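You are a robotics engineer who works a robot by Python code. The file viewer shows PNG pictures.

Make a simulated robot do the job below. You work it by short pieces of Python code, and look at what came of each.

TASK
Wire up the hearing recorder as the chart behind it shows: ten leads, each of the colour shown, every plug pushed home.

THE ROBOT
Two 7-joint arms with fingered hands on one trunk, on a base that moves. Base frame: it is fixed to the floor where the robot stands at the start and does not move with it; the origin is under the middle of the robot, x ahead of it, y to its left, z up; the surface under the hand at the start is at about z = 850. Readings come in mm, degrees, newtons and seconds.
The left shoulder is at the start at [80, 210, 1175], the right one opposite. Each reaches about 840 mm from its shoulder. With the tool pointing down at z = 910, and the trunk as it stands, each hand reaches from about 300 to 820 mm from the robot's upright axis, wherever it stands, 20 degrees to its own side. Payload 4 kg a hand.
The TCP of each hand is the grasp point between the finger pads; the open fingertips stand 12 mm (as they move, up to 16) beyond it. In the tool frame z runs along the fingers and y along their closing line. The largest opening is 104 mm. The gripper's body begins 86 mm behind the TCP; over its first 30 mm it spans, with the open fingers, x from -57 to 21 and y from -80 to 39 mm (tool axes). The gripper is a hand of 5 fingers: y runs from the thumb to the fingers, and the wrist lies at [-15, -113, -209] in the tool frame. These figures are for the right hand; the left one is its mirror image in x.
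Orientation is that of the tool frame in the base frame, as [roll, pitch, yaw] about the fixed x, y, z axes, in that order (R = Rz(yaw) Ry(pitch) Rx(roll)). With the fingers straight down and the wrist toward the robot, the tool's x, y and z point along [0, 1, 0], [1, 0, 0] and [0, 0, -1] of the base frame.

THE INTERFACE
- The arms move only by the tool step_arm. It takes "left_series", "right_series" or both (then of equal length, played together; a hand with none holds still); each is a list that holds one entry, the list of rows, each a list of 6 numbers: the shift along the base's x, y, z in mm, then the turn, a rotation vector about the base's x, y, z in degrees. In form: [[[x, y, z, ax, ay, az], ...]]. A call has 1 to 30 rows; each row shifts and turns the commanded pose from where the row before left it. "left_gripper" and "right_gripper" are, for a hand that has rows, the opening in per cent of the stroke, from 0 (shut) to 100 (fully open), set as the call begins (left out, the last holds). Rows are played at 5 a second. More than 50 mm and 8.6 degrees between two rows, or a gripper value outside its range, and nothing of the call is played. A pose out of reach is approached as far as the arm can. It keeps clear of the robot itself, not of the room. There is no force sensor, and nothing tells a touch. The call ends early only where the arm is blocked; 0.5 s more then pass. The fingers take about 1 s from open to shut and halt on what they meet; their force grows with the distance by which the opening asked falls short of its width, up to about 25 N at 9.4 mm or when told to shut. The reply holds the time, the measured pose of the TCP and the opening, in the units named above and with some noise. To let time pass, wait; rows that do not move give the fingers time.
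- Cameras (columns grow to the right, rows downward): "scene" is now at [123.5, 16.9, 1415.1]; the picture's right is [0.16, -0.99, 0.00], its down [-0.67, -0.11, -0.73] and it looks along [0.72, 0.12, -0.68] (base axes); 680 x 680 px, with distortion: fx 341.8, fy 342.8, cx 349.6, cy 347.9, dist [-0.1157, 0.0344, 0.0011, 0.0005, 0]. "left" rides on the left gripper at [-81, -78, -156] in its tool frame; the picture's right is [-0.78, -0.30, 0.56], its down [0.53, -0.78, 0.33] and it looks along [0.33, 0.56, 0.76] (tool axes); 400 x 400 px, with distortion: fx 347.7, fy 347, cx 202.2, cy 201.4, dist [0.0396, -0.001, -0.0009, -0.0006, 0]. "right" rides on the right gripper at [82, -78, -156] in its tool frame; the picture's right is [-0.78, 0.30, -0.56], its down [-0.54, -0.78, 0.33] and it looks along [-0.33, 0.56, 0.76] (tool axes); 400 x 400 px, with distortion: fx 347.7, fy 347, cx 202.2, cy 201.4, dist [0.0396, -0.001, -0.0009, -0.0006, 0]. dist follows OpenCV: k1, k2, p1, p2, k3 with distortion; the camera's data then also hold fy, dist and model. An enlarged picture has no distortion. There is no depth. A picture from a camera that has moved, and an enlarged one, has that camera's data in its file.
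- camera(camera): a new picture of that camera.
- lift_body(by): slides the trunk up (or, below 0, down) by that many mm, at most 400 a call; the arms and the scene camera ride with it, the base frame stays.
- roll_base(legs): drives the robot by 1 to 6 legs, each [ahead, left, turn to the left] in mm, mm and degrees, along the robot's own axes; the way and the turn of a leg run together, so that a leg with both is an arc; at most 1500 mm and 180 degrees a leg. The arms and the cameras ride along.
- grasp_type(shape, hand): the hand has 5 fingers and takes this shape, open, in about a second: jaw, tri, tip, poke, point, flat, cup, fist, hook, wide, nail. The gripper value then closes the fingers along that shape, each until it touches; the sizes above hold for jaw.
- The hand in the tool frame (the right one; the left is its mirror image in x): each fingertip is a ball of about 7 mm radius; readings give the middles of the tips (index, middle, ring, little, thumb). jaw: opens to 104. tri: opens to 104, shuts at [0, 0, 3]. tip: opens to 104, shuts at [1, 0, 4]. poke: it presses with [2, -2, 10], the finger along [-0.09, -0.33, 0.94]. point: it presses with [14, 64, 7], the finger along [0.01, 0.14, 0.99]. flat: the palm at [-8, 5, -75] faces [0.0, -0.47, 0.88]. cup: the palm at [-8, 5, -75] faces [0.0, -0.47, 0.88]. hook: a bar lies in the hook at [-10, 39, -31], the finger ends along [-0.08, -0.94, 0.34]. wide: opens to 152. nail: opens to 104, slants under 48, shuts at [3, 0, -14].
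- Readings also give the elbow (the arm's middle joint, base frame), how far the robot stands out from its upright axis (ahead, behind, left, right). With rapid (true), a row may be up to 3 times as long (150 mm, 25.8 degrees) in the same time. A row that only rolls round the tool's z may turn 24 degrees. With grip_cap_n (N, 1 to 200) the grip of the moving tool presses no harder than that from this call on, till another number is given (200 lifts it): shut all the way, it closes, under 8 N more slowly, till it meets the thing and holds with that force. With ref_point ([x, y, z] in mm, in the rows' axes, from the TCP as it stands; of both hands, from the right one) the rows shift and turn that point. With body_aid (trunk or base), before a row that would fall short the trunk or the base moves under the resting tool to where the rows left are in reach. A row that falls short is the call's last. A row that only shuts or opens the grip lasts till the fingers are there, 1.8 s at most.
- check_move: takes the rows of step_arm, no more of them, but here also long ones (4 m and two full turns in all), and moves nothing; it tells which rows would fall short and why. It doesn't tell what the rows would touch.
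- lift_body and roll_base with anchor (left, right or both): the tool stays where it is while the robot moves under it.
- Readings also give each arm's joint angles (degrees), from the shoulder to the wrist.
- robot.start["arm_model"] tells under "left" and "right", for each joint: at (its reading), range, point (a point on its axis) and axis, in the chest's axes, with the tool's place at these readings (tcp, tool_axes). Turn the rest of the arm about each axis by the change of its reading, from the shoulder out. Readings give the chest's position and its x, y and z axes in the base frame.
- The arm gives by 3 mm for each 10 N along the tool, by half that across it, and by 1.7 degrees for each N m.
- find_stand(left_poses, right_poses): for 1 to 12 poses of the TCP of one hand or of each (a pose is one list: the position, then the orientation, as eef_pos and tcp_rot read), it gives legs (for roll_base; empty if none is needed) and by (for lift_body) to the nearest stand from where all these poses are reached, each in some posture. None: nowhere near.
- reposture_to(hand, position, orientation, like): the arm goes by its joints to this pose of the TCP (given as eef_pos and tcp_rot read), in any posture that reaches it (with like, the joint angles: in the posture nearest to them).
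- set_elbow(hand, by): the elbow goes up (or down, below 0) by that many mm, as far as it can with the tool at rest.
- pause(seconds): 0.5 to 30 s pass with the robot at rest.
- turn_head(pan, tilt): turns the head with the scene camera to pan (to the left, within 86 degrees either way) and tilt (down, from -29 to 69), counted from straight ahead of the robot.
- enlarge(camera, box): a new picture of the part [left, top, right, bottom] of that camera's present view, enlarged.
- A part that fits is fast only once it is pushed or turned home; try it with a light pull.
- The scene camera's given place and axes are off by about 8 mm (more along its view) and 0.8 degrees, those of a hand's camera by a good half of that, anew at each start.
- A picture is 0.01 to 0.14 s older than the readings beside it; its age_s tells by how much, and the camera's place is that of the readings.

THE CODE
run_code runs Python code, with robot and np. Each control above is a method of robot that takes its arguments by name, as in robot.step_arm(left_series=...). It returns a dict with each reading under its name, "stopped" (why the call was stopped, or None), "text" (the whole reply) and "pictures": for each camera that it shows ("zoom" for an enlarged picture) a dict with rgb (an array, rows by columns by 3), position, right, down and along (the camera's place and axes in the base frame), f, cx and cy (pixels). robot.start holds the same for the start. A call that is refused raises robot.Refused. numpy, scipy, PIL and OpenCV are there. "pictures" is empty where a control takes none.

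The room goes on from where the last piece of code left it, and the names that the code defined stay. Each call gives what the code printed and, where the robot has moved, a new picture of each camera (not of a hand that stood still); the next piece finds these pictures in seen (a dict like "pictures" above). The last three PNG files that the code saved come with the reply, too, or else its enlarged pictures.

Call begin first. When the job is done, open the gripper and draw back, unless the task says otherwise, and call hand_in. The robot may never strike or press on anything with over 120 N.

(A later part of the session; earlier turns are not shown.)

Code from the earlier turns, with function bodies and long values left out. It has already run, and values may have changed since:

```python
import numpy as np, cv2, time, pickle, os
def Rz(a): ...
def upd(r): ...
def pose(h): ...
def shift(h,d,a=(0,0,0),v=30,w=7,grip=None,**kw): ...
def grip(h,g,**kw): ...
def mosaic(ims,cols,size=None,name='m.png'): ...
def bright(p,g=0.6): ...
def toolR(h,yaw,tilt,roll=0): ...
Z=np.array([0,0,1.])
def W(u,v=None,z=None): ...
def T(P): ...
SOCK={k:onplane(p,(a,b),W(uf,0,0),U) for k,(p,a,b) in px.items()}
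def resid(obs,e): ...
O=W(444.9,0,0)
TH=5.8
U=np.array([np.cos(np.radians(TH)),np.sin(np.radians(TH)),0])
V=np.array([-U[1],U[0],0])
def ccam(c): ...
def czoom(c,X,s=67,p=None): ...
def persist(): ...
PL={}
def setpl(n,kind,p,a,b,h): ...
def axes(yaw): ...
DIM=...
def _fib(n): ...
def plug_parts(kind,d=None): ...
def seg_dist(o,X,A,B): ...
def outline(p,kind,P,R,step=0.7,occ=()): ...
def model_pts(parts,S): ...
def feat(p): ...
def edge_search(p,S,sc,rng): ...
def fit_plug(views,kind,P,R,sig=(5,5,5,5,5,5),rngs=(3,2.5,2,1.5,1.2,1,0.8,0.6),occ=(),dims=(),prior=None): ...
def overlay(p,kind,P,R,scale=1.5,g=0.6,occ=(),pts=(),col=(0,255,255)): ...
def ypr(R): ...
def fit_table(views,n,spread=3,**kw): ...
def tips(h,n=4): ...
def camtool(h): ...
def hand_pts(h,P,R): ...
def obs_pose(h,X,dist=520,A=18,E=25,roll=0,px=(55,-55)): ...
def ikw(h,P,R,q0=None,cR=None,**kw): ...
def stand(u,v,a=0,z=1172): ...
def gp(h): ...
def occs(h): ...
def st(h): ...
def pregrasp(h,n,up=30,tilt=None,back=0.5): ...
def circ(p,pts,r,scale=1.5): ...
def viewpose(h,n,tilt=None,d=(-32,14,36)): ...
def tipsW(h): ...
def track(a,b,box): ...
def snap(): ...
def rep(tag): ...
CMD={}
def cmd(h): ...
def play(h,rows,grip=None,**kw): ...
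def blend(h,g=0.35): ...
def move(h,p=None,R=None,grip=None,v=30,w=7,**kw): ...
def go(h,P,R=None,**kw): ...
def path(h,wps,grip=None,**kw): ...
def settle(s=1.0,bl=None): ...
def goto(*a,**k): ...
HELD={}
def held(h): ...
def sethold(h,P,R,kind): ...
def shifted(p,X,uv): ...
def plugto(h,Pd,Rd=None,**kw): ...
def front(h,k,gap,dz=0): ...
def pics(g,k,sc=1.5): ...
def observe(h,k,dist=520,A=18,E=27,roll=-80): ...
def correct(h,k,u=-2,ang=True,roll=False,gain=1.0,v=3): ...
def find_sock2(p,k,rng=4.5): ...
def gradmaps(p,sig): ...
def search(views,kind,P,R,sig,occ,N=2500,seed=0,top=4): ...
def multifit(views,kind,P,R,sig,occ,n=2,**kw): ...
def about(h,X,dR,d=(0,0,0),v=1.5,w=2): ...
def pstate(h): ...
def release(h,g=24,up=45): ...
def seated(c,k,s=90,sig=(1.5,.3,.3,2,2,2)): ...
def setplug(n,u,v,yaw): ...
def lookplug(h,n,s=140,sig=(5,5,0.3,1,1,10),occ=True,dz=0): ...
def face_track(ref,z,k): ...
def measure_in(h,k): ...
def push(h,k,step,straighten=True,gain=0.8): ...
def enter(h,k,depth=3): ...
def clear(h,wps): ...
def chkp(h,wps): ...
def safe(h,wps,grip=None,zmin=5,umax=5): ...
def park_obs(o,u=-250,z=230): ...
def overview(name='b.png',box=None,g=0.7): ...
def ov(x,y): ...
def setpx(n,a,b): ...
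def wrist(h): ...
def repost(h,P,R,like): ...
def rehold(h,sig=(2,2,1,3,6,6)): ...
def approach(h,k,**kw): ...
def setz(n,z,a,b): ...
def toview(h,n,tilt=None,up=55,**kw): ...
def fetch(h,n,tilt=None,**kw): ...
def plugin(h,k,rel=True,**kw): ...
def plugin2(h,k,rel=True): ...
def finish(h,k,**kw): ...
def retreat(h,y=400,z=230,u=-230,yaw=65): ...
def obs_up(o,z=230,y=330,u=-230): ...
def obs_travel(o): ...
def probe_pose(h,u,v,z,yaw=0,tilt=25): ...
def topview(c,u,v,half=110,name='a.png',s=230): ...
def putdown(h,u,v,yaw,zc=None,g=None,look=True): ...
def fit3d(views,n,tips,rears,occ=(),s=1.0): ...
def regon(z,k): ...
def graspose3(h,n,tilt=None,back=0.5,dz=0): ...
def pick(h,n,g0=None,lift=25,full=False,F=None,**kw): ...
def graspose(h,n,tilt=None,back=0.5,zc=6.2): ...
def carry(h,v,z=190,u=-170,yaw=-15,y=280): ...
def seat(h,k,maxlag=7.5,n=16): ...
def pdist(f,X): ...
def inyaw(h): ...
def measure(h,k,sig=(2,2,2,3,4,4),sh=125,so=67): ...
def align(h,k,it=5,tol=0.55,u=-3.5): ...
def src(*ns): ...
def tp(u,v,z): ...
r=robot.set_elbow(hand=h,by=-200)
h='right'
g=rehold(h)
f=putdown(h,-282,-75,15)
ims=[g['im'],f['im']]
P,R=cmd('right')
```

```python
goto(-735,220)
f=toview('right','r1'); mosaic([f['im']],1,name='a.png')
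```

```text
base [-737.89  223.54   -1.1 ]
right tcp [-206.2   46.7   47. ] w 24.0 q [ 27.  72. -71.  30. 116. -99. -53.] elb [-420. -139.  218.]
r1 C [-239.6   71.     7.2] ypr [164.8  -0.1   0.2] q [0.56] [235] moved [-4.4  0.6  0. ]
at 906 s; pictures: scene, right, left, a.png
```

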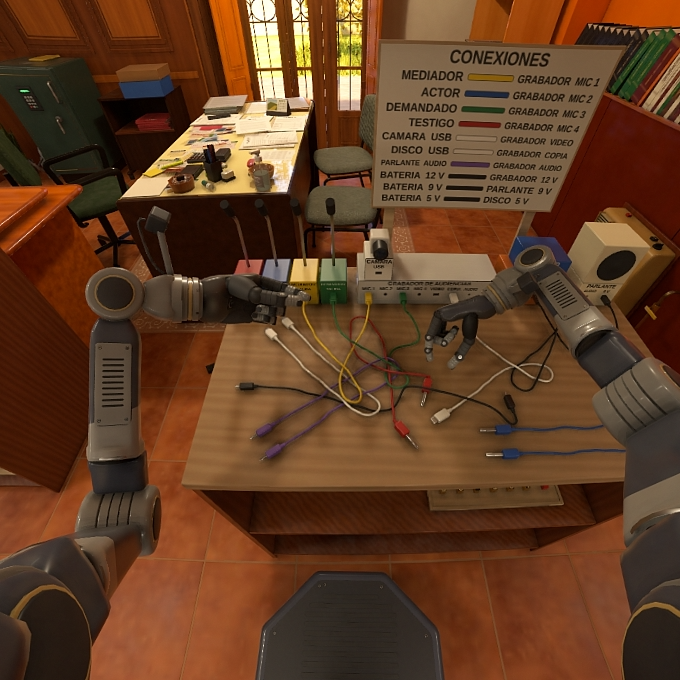

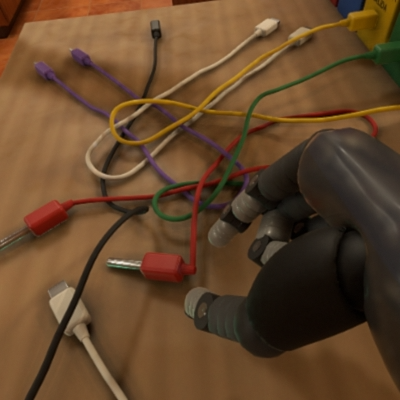

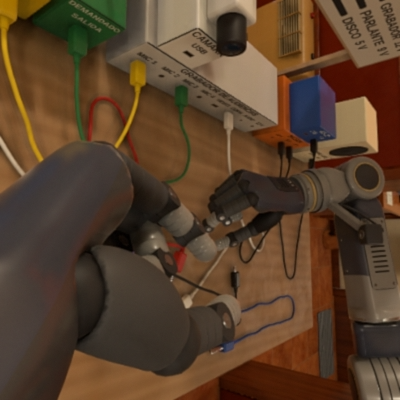

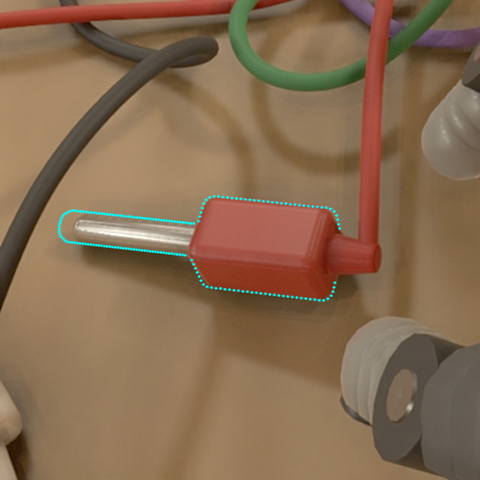

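```python
f=lookplug('right','r1',sig=(6,6,2.5,8,6,10)); f2=lookplug('scene','r1',s=40,sig=(6,6,0.3,1,1,10)); mosaic([f['im'],f2['im']],2,name='a.png')
```

```text
r1 C [-239.7   70.9    7.8] ypr [160.5  -9.3   2.1] q [0.79] [219] moved [-4.5  0.5  0.6]
r1 C [-241.9   72.     7.2] ypr [160.7  -0.1  -0.4] q [0.75] [212] moved [-2.2  1.2  0. ]
at 906 s; pictures: a.png
```

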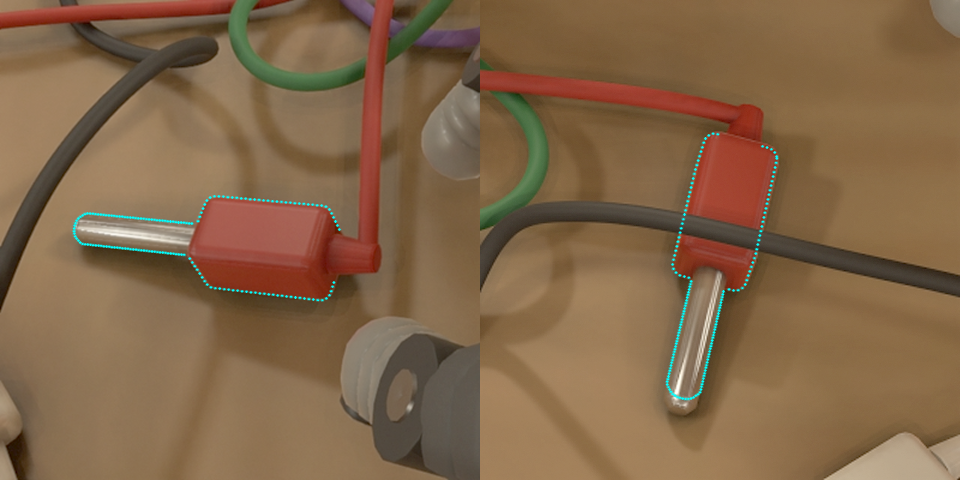

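```python
h='right'
f=lookplug('right','r1',sig=(6,6,2.5,8,6,10))
assert f['ok']
im=pick(h,'r1',zc=7.5,lift=6)
P,R=cmd(h)
safe(h,[(P+U*28+V*5+Z*6,R,6,4),(P+U*28+V*20+Z*65,R,10,4),(W(-290,150,85),toolR(h,TH+150,40),12,4),(W(-335,190,60),toolR(h,TH+145,40),12,4)],zmin=-3); settle(0.6,h); st(h)
g=rehold(h); topview('scene',-240,170,half=150,name='b.png'); mosaic([im,g['im']],2,name='a.png')
```

```text
r1 C [-239.7   70.9    7.7] ypr [160.4  -9.6   2.2] q [0.79] [219] moved [ 2.2 -1.1  0.5]
picked: z lag 2.2 w 10.1 ypr [157.1 -10.8   0.3] q [0.56] tips in plug [[-12.7, -9.6, 4.8], [-13.6, 12.7, 4.4]] tool [4.0, 10.4, 3.6] [3.5, -11.9, 2.3]
right tcp [-332.7  190.3   61.6] w 8.1 q [ 46.  58. -80.  90. 102. -70.  -8.] elb [-504. -184.  160.]
rehold q [0.89] turned [-0.3 -6.2 -5.4] shift [ 0.8 -0.4  1.2] w 8.1
at 919 s; pictures: scene, right, b.png, a.png
```

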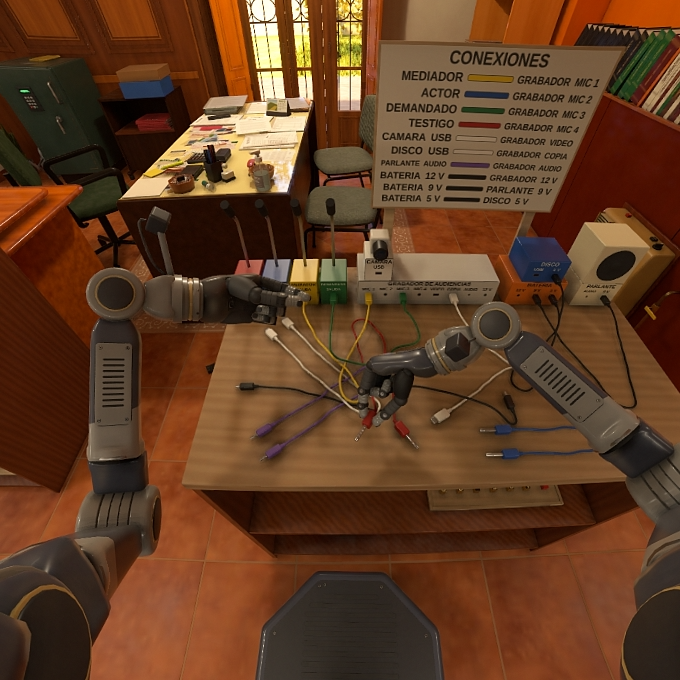

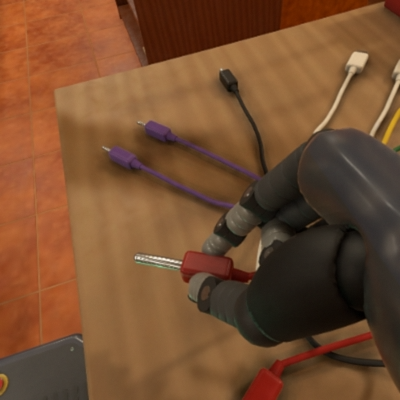

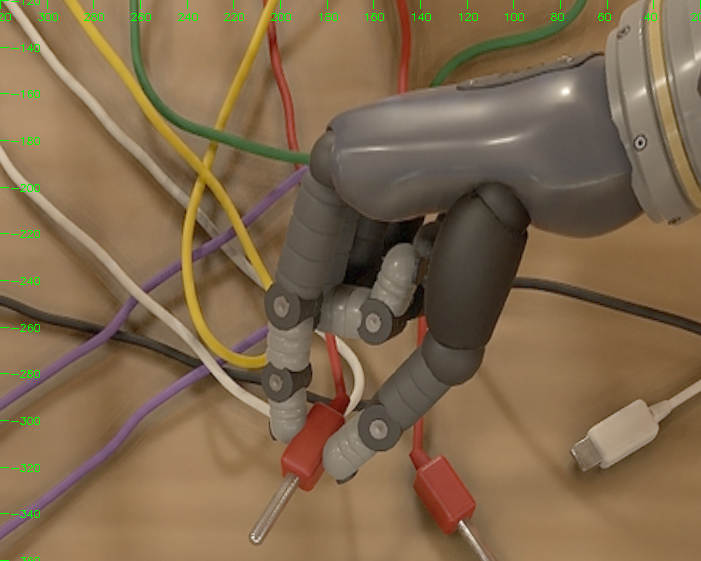

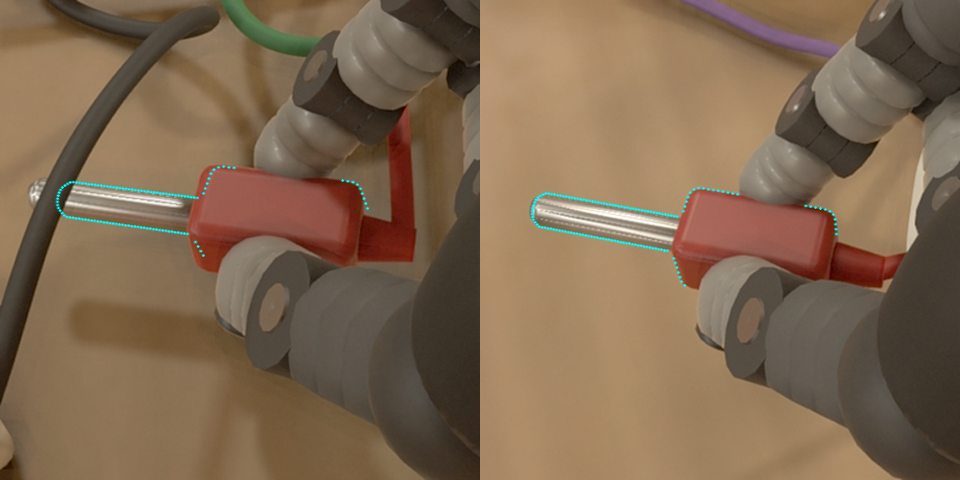

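```python
f=putdown('right',-352,178,142); ims=[f['im']]
P,R=cmd('right'); safe('right',[(P+Z*90,None)]); retreat('right'); im=overview('b.png'); mosaic(ims,1,name='a.png')
```

```text
r1 C [-350.7  177.1    7.1] ypr [139.3  -0.5  -0.3] q [0.55] [231] moved [ 1.3 -0.9 -0.1]
at 931 s; pictures: scene, right, b.png, a.png
```

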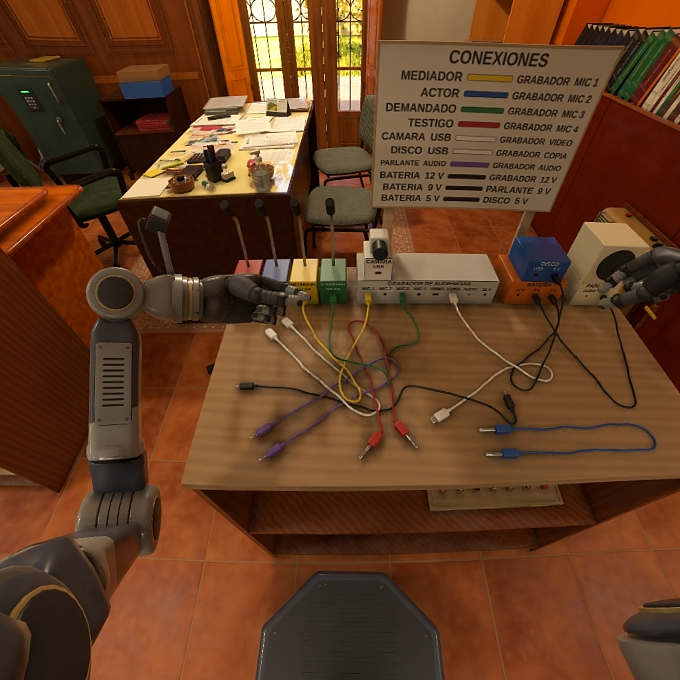

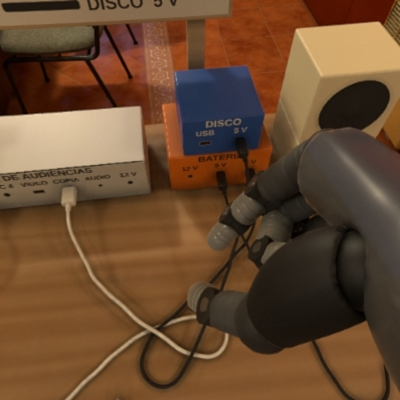

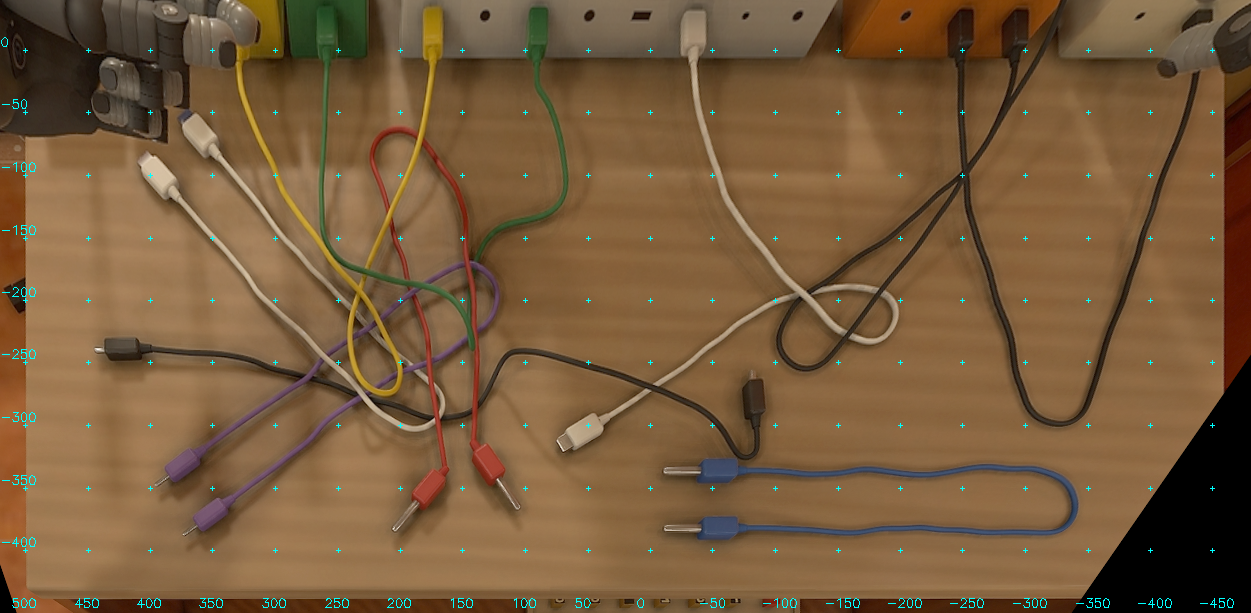

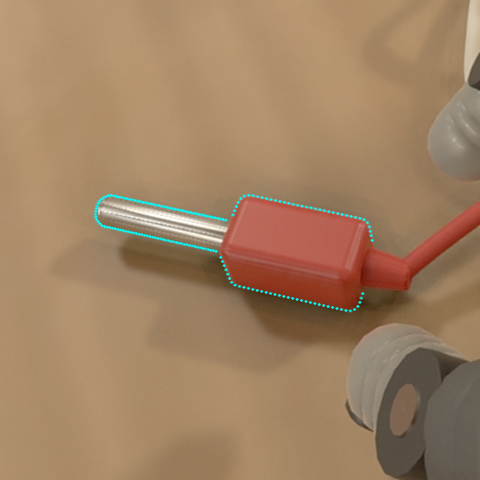

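```python
setplug('r1',-350.7,177,140)
goto(-740,290)
ok=fetch('right','kl1',F=14); print(ok)
```

```text
base [-739.61  291.76   -1.2 ]
right tcp [-314.7  -71.    43. ] w 26.4 q [  87.   53. -112.  125.   -6.  -95.  139.] elb [-673. -165.  145.]
kl1 C [-278.2  -81.7    6.1] ypr [ 4.6 -0.3 -0.2] q [0.85] [135] moved [ 1.2 -0.6 -0. ]
picked: z lag -0.8 w 9.8 ypr [ 2.5 -0.7 -0.7] q [0.94] tips in plug [[-13.7, -13.5, -0.4], [-12.8, 10.2, 0.2]] tool [0.8, 11.5, 4.0] [1.7, -12.2, 3.3]
True
at 945 s; pictures: scene, right, left, a.png
```

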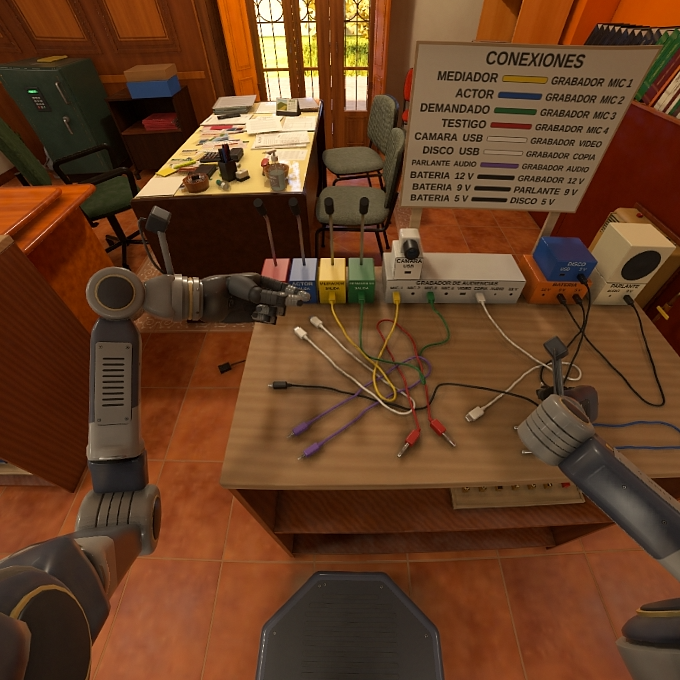

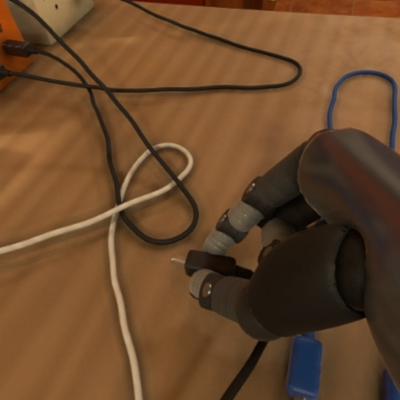

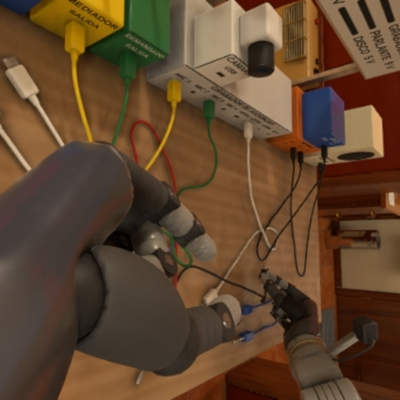

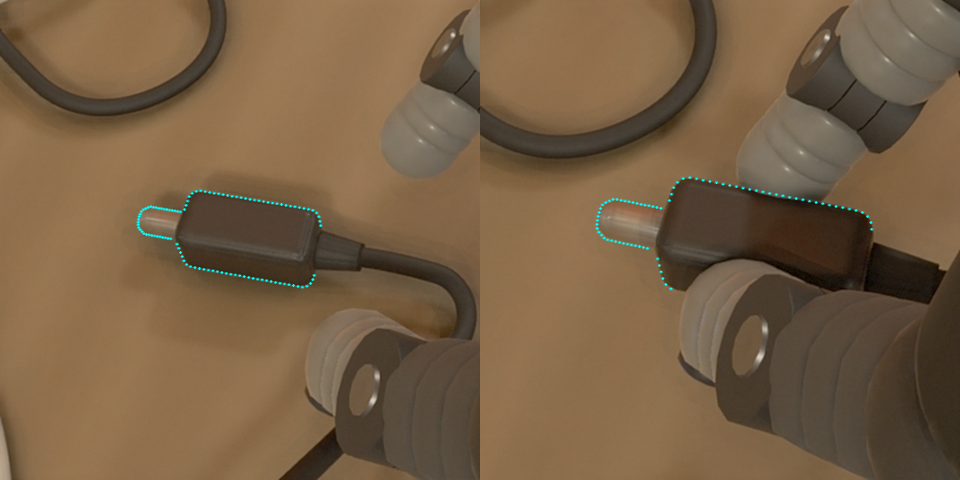

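```python
h='right'
g=carry(h,SOCK and T(SOCK['B12'])[1],z=110,u=-190); st(h); overview('b.png'); mosaic([g['im']],1,name='a.png')
```

```text
base [-735.63   94.45   -1.2 ]
rehold q [0.89] turned [-0.   0.1 -4.3] shift [-2.2 -0.5 -0.3] w 10.8
right tcp [-186.9 -186.5  110.8] w 10.8 q [ 54.  61. -83. 111.  12. -95. 128.] elb [-532. -342.  171.]
at 951 s; pictures: scene, right, left, b.png, a.png
```

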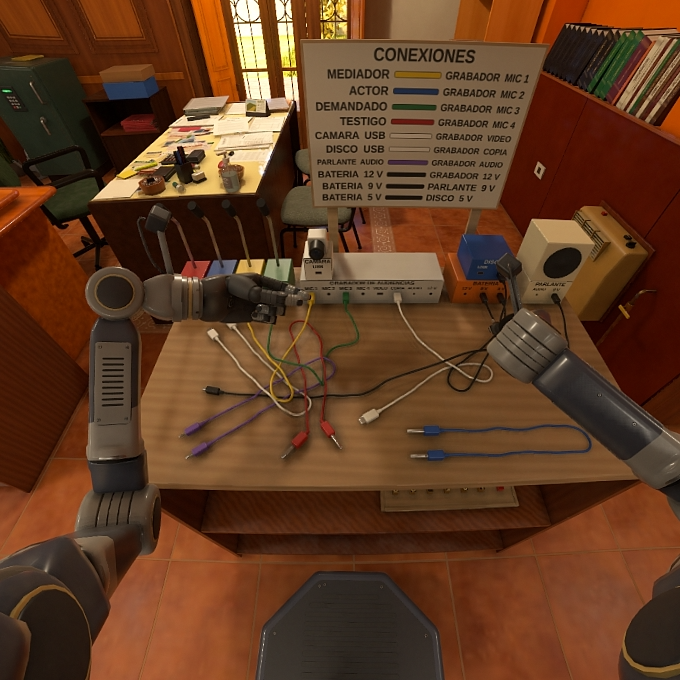

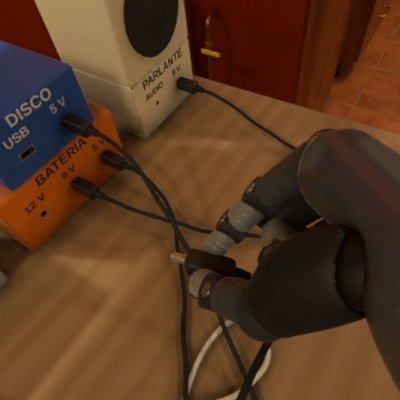

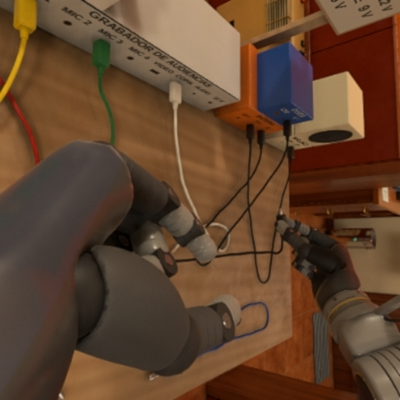

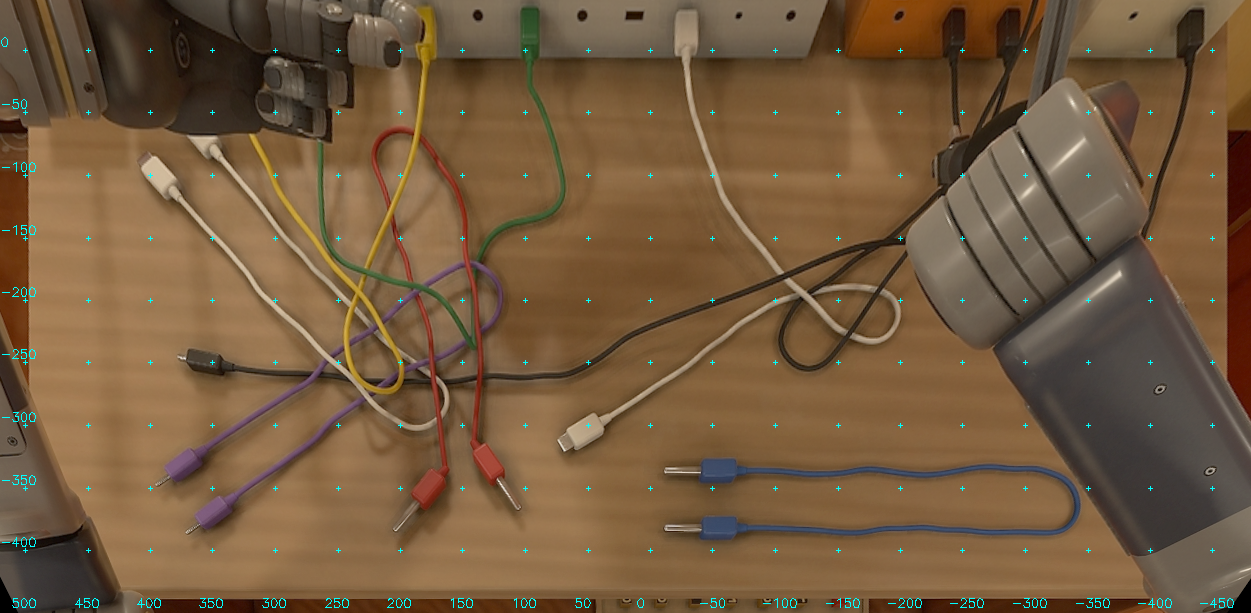

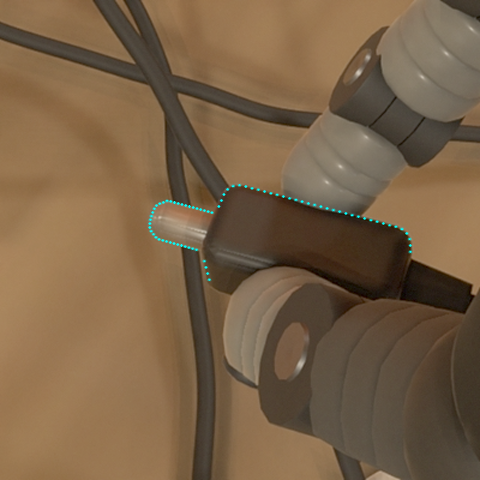

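```python
ok=plugin('right','B12'); print(ok)
```

```text
rehold q [0.88] turned [-0.3  0.9  1.6] shift [ 1.7 -0.1 -0.1] w 10.7
right tcp [ -32.4 -189.9   31.5] w 10.0 q [ 25.  63. -76.  61.   6. -81. 141.] elb [-435. -250.  179.]
tip [-8.17 -1.87 -0.22] ypr [ 0.9  3.1 -0.1] q [0.94 0.92] | side 0.90 hold 0.89 [-1.8  1.7] 
tip [-4.2  -0.65  0.61] ypr [ 0.1  0.2 -0.6] q [0.98 0.76] | side 0.84 hold 0.83 [-0.5  2.3] 
 gap 7.45 off [-0.  -0.3] ypr [-0.1 -0.  -0.8] q [0.81 0.85] trk 0.97 lag [-2.1 -2.2 -0.7] thx 1.5 
 gap 6.34 off [-0.2 -0.2] ypr [ 0.5 -0.4 -0.2] q [0.86 0.76] trk 0.99 lag [-3.4  0.3  0.5] thx 1.5 
 gap 4.55 off [-0.2 -0.1] ypr [1.3 0.4 0.2] q [0.88 0.68] trk 0.98 lag [-3.5 -0.5 -0.5] thx 0.1 
 gap 0.31 off [ 0.  -0.1] ypr [-0.3 -1.   0.3] q [1.   0.91] trk 0.97 lag [-4.1 -0.9  0.3] thx 0.1 
 gap 0.32 off [-0.  -0.1] ypr [-0.1 -1.   0.6] q [1.   0.89] trk 0.96 lag [-5.4 -0.9  0.4] thx 0.0 
home
after release gap 0.36 [ 0.3 -0.3  0. ] [0.98] trk 0.91
True
at 973 s; pictures: scene, right, left, a.png
```

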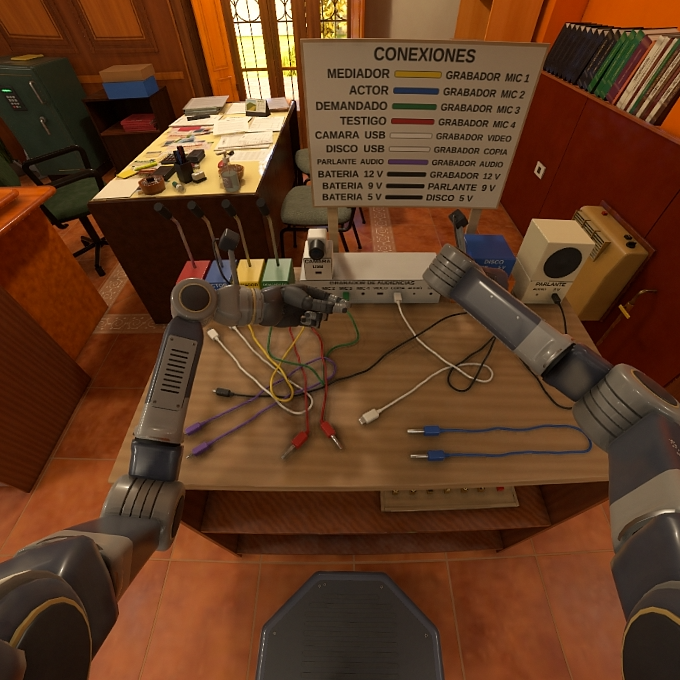

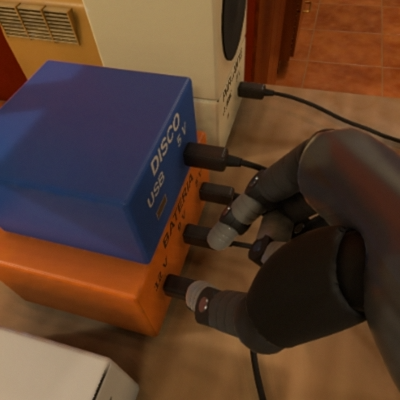

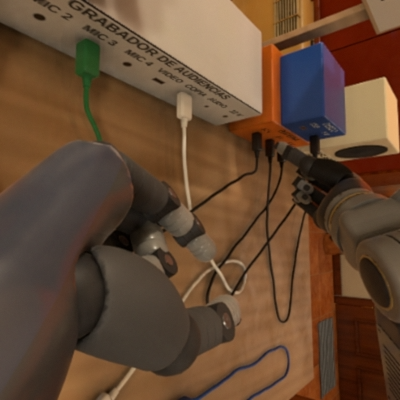

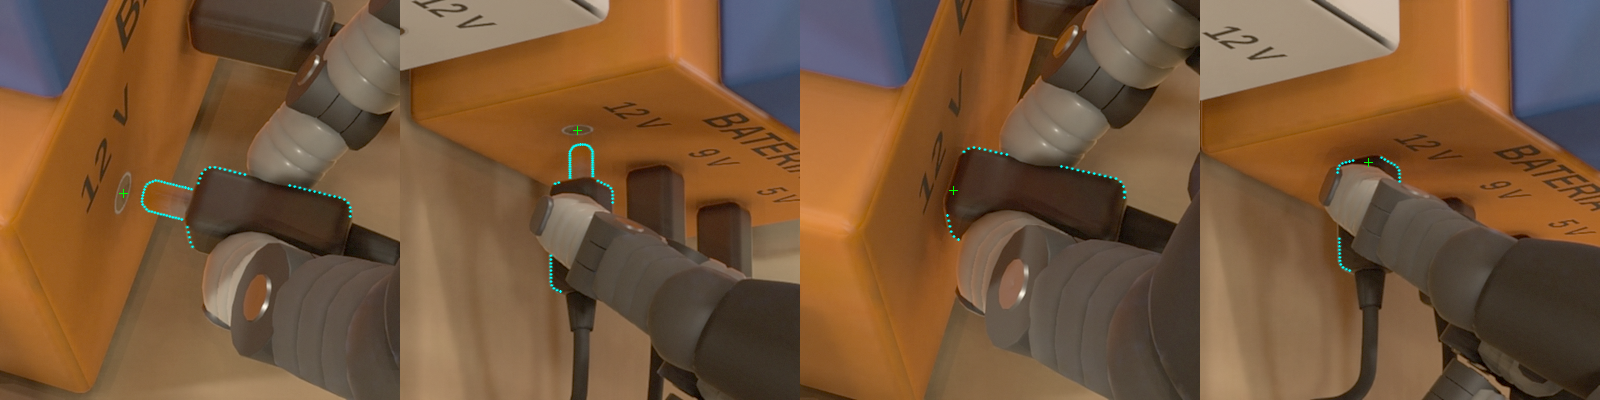

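```python
retreat('right'); obs_travel('left'); goto(-740,140); overview('b.png')
f=toview('right','b1'); mosaic([f['im']],1,name='a.png')
```

```text
base [-739.94  139.11   -1.3 ]
right tcp [-349.6  -87.6   46.2] w 29.1 q [107.  14. -77. 117.  61. -87.   2.] elb [-708. -129.   26.]
b1 C [-337.5  -54.     7.2] ypr [90.  -0.6 -0.1] q [0.93] [233] moved [-0.   0.7 -0. ]
at 985 s; pictures: scene, right, left, b.png, a.png
```

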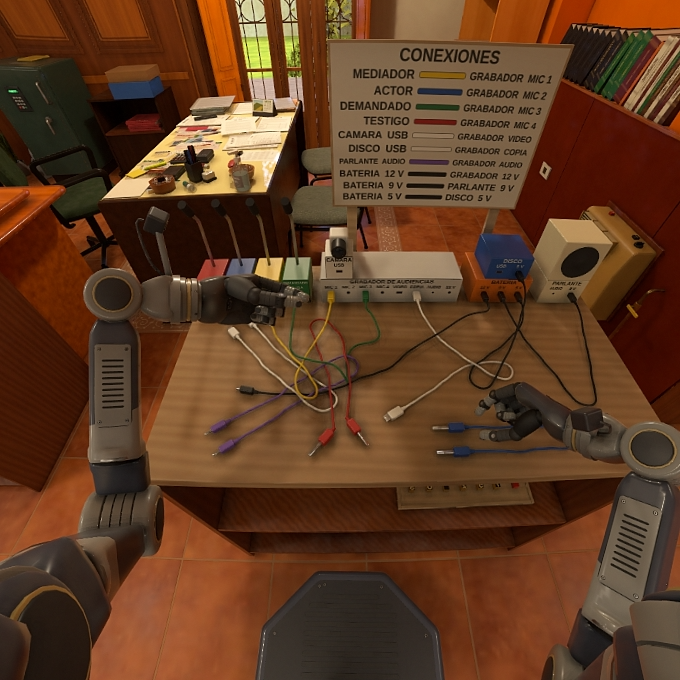

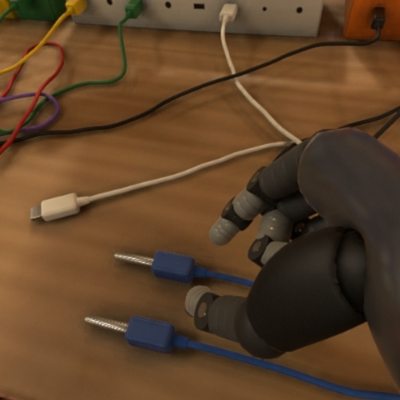

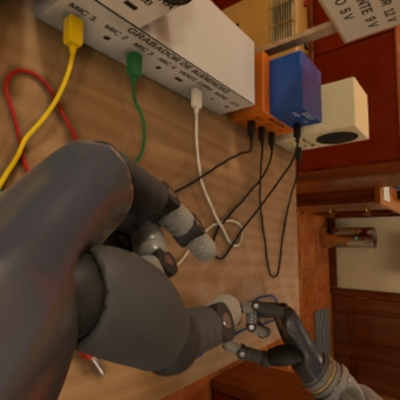

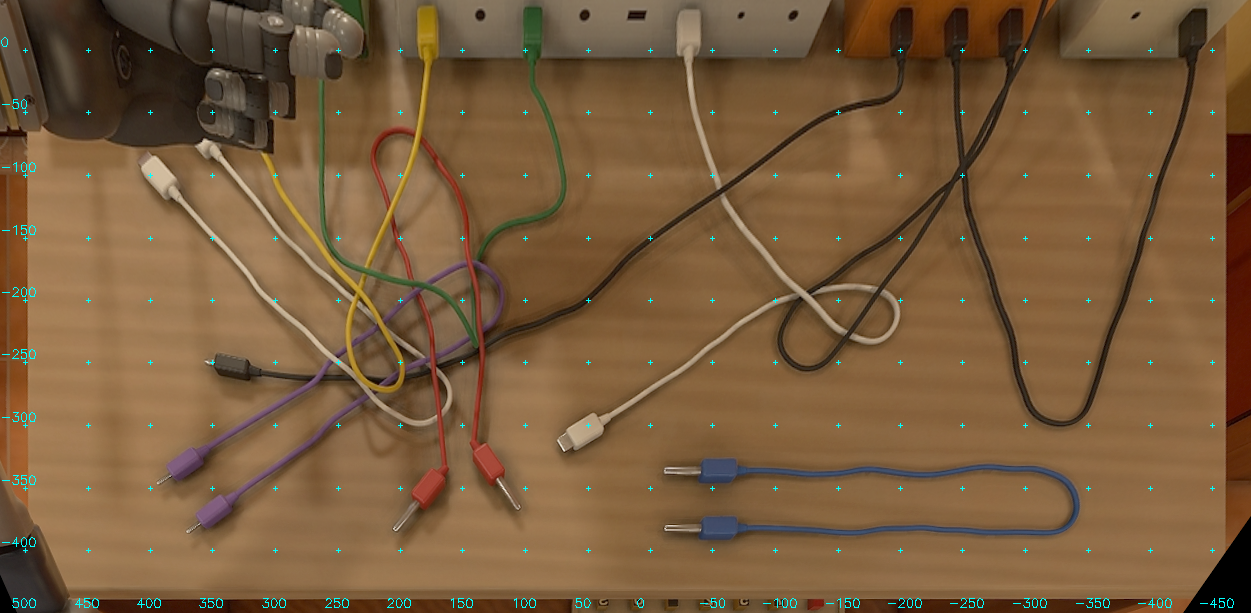

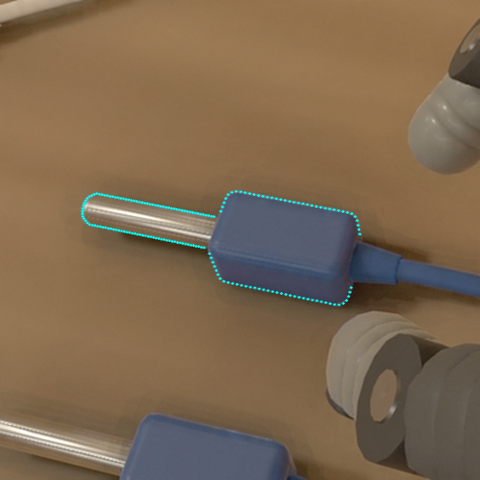

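```python
setpx('wm1',(585,430),(561,446))
ok=fetch('right','wm1',F=9); print(ok)
```

```text
wm1 [-304.   52.] 124
right tcp [-296.5   15.3   43.9] w 31.7 q [ 59.  35. -61.  95.  78. -80.  -3.] elb [-602. -225.   69.]
wm1 C [-303.6   48.6    4.7] ypr [121.3  -0.    0. ] q [0.75] [153] moved [ 0.4 -3.4 -0. ]
picked: z lag 1.6 w 17.6 ypr [120.4   0.2  -0.3] q [0.83] tips in plug [[-17.2, -14.0, 2.6], [-16.2, 15.7, 2.7]] tool [-0.4, 15.9, 3.0] [-0.2, -13.8, 1.8]
True
at 995 s; pictures: scene, right, a.png
```

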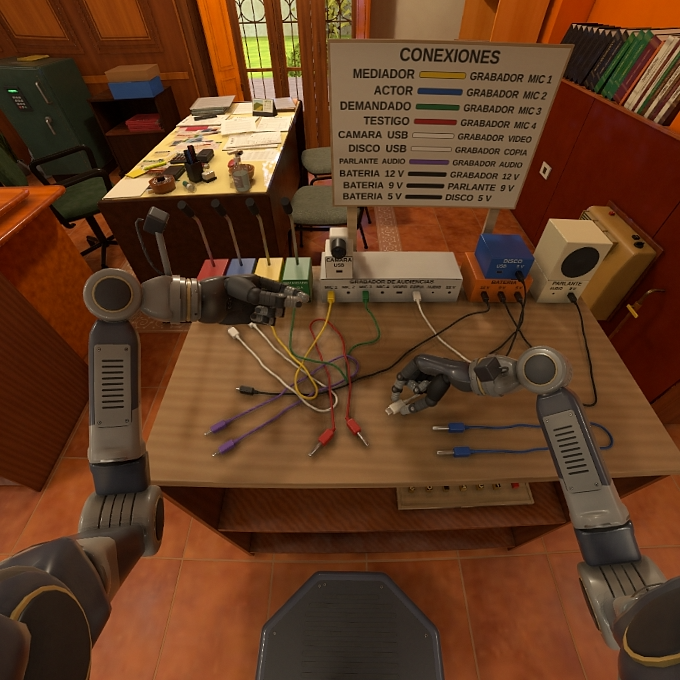

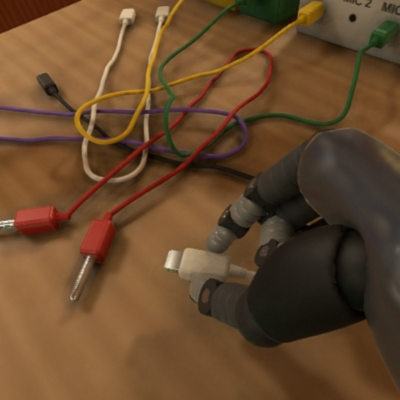

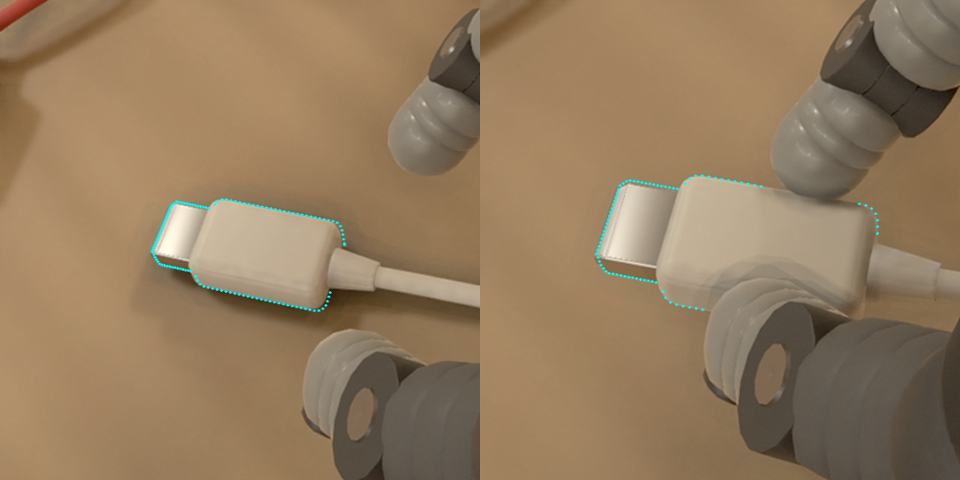

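```python
code='''
def tipsin(h):
    Ph,Rh=held(h); return ((tipsW(h)[[0,4]]-Ph)@Rh).round(1)
def pedestal(h,n,dz=None,dx=0,F=12,low=1.5):
    d=DIM[HELD[h]['kind']]; pl=PL[n]; Rd=Rz(pl['yaw']); C=pl['P'].copy(); C[2]=O[2]+DIM[pl['kind']]['H']+d['H']/2
    P,R=plugto(h,C+Rd[:,0]*(d['L']/2+1),Rd); safe(h,[(P+Z*25,R,15,5)]); settle(0.6,h); g=rehold(h); t=tipsin(h); print(t.tolist())
    P,R=plugto(h,C+Rd[:,0]*(d['L']/2+1),Rd); path(h,[(P+Z*4,R,6,4),(P,R,2,4)]); settle(0.6)
    Ph,Rh=held(h); z0=czoom(h,Ph-8*Rh[:,0],130)
    grip(h,0,grip_cap_n=low); settle(0.6)
    G=C.copy(); G[2]-=0.4; P2=G-R@gp(h); dd=P2[2]-P[2] if dz is None else dz; print('slide',round(dd,1))
    shift(h,Z*dd+Rd[:,0]*dx,v=1.0); settle(0.8); z1=czoom(h,Ph-8*Rh[:,0],130)
    grip(h,0,grip_cap_n=F); settle(0.8); nm=HELD[h]['name']; sethold(h,C+Rd[:,0]*(d['L']/2+1),Rd,HELD[h]['kind']); HELD[h]['name']=nm
    shift(h,Z*22,v=6); settle(0.6,h); g=rehold(h,sig=(2,2,2,4,6,6)); print('tips',tipsin(h).tolist(),'ypr',ypr(g['R']).round(1))
    mosaic([bright(z0),bright(z1),g['im']],3,size=480,name='a.png'); return g
'''
open('lib30.py','w').write(code); exec(code)
g=pedestal('right','b1',dx=1.5)
```

```text
rehold q [0.85] turned [ 0.1 -1.6  1.4] shift [2.1 3.1 0.4] w 17.6
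[[-19.7, -16.7, 2.8], [-17.9, 13.0, 2.9]]
slide -2.9
rehold q [0.89] turned [ 0.5 -0.2  0.3] shift [ 0.9  0.8 -1.2] w 12.9
tips [[-17.9, -15.0, 1.2], [-16.0, 11.9, 0.8]] ypr [90.2  0.2  0.4]
at 1007 s; pictures: scene, right, a.png
```

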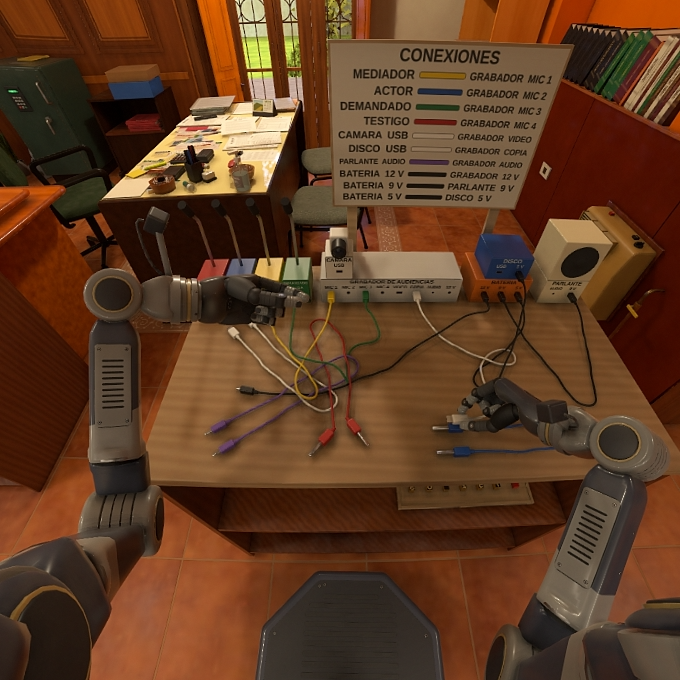

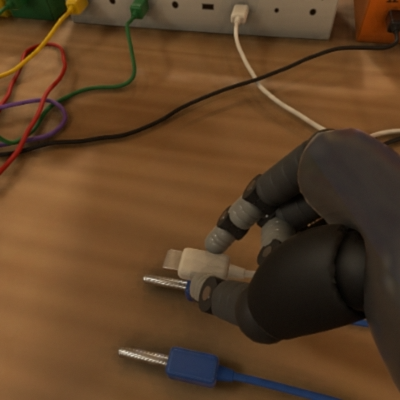

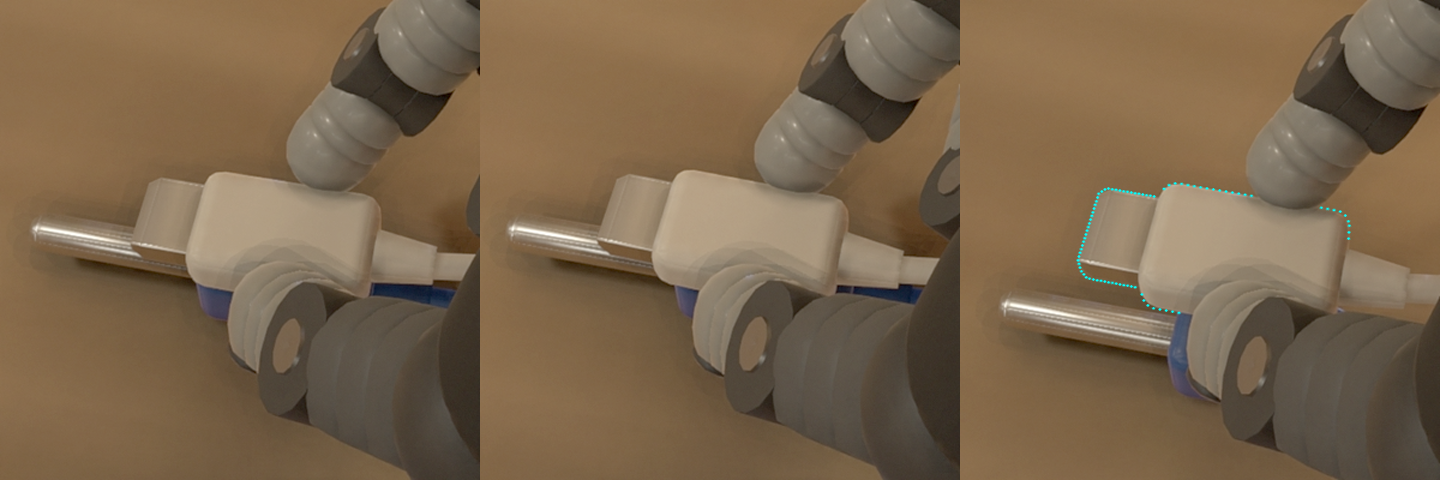

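```python
code='''
def avgpose(h,n=5):
    Ps=[];Ts=[]
    for i in range(n):
        upd(robot.camera(camera=h)); Ps.append(pose(h)[0]); Ts.append(tipsW(h)[[0,4]])
    return np.mean(Ps,0),np.mean(Ts,0)
def pedestal(h,n,F=12,back=1.5):
    kind=HELD[h]['kind']; nm=HELD[h]['name']; d=DIM[kind]; pl=PL[n]; Rd=Rz(pl['yaw']); C=pl['P'].copy(); C[2]=O[2]+DIM[pl['kind']]['H']+d['H']/2
    P,R=plugto(h,C+Rd[:,0]*(d['L']/2+1),Rd); safe(h,[(P+Z*22,R,15,5)]); settle(0.6,h); g=rehold(h); t=tipsin(h); print(t.tolist())
    P,R=plugto(h,C+Rd[:,0]*(d['L']/2+1),Rd); P=P.copy(); P[2]=(C+Z*1.2-R@gp(h))[2]; path(h,[(P+Z*5,R,6,4),(P,R,2,4)]); settle(0.6)
    grip(h,d['W']+7,grip_cap_n=200); settle(0.7); HELD.pop(h)
    z=czoom(h,C+Rd[:,0]*3,130); f=multifit([z],kind,C+Rd[:,0]*(d['L']/2+1),Rd,(3,3,0.3,3,3,6),occs(h)); f['C']=f['P']-f['R'][:,0]*d['L']/2
    print('on pedestal',((f['C']-C)@Rd).round(1),ypr(f['R']).round(1),f['q']); ims=[overlay(z,kind,f['P'],f['R'],1.2,occ=occs(h))]
    if f['q'][0]<0.7 or abs(ypr(f['R'])[1:]).max()>5: mosaic(ims,1,name='a.png'); return None
    PL[nm].update(P=f['C'],yaw=ypr(f['R'])[0]+TH,fit=f); P,R=graspose(h,nm,back=back,zc=T(C)[2]); path(h,[(P,R,1.5,2)]); settle(0.7)
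    Pa,Ta=avgpose(h); e=C[2]-Ta[:,2].mean(); print('tip z err',round(-e,2))
    if abs(e)>0.5: shift(h,Z*e,v=1); settle(0.5)
    grip(h,0,grip_cap_n=F); settle(0.8); sethold(h,f['P'],f['R'],kind); HELD[h]['name']=nm
    Pa,Ta=avgpose(h); print('tip z after closing',(Ta[:,2]-C[2]).round(1))
    shift(h,Z*22,v=6); settle(0.6,h); g=rehold(h,sig=(2,2,1,4,6,6)); print('tips',tipsin(h).tolist(),'ypr',ypr(g['R']).round(1))
    mosaic(ims+[g['im']],2,name='a.png'); return g
'''
open('lib31.py','w').write(code); exec(code)
g=pedestal('right','b1')
```

```text
rehold q [0.77] turned [ 0.4 -0.2 -0. ] shift [ 0.4 -0.4 -0.2] w 12.9
[[-18.2, -14.6, 1.5], [-16.4, 12.3, 0.9]]
on pedestal [-0.4  1.3 -0. ] [102.   -1.6  -0.1] [0.39]
at 1012 s; pictures: scene, right, a.png
```

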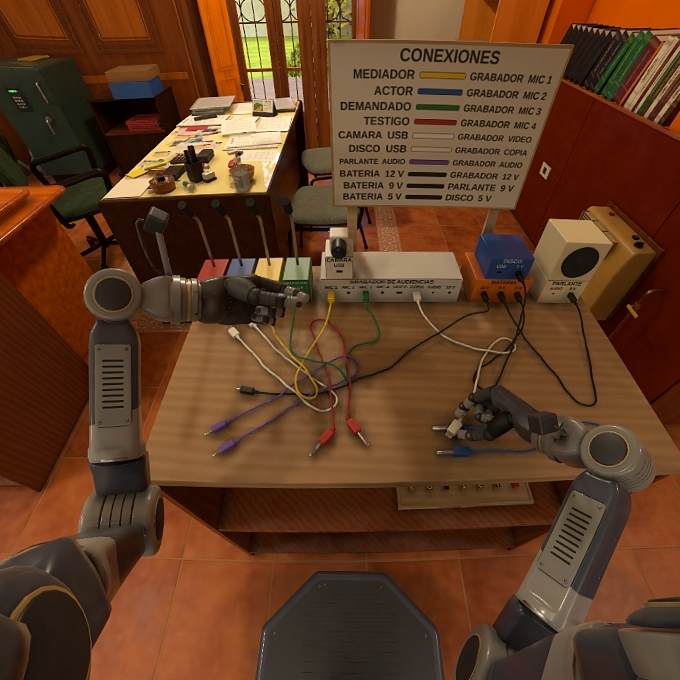

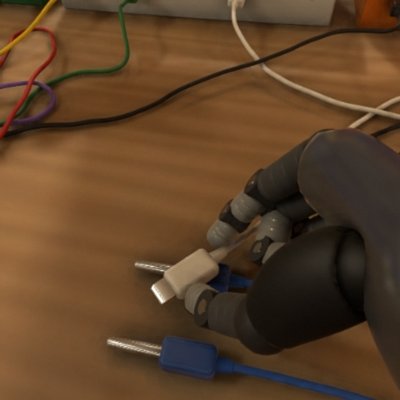

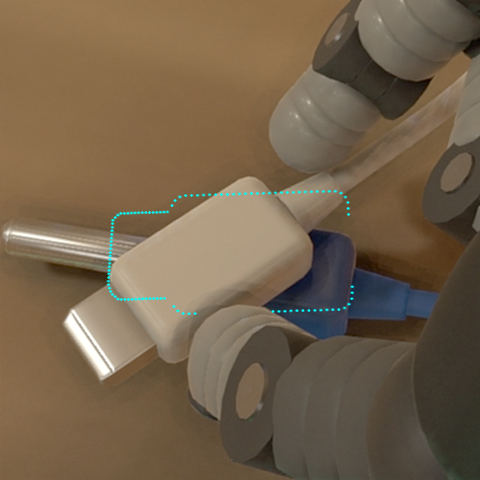

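```python
h='right'; settle(1.0)
grip(h,40); P,R=cmd(h); path(h,[(P+Z*20-V*10,None,4,4),(P+Z*40-V*32-U*10,None,8,4)]); settle(1.5,h)
z1=czoom(h,W(-343,-45,15),140); z2=czoom('scene',W(-343,-45,15),50); z3=czoom('left',W(-343,-45,15),50)
mosaic([bright(z1),bright(z2),bright(z3)],3,size=500,name='a.png')
```

```text
at 1018 s; pictures: scene, right, a.png
```

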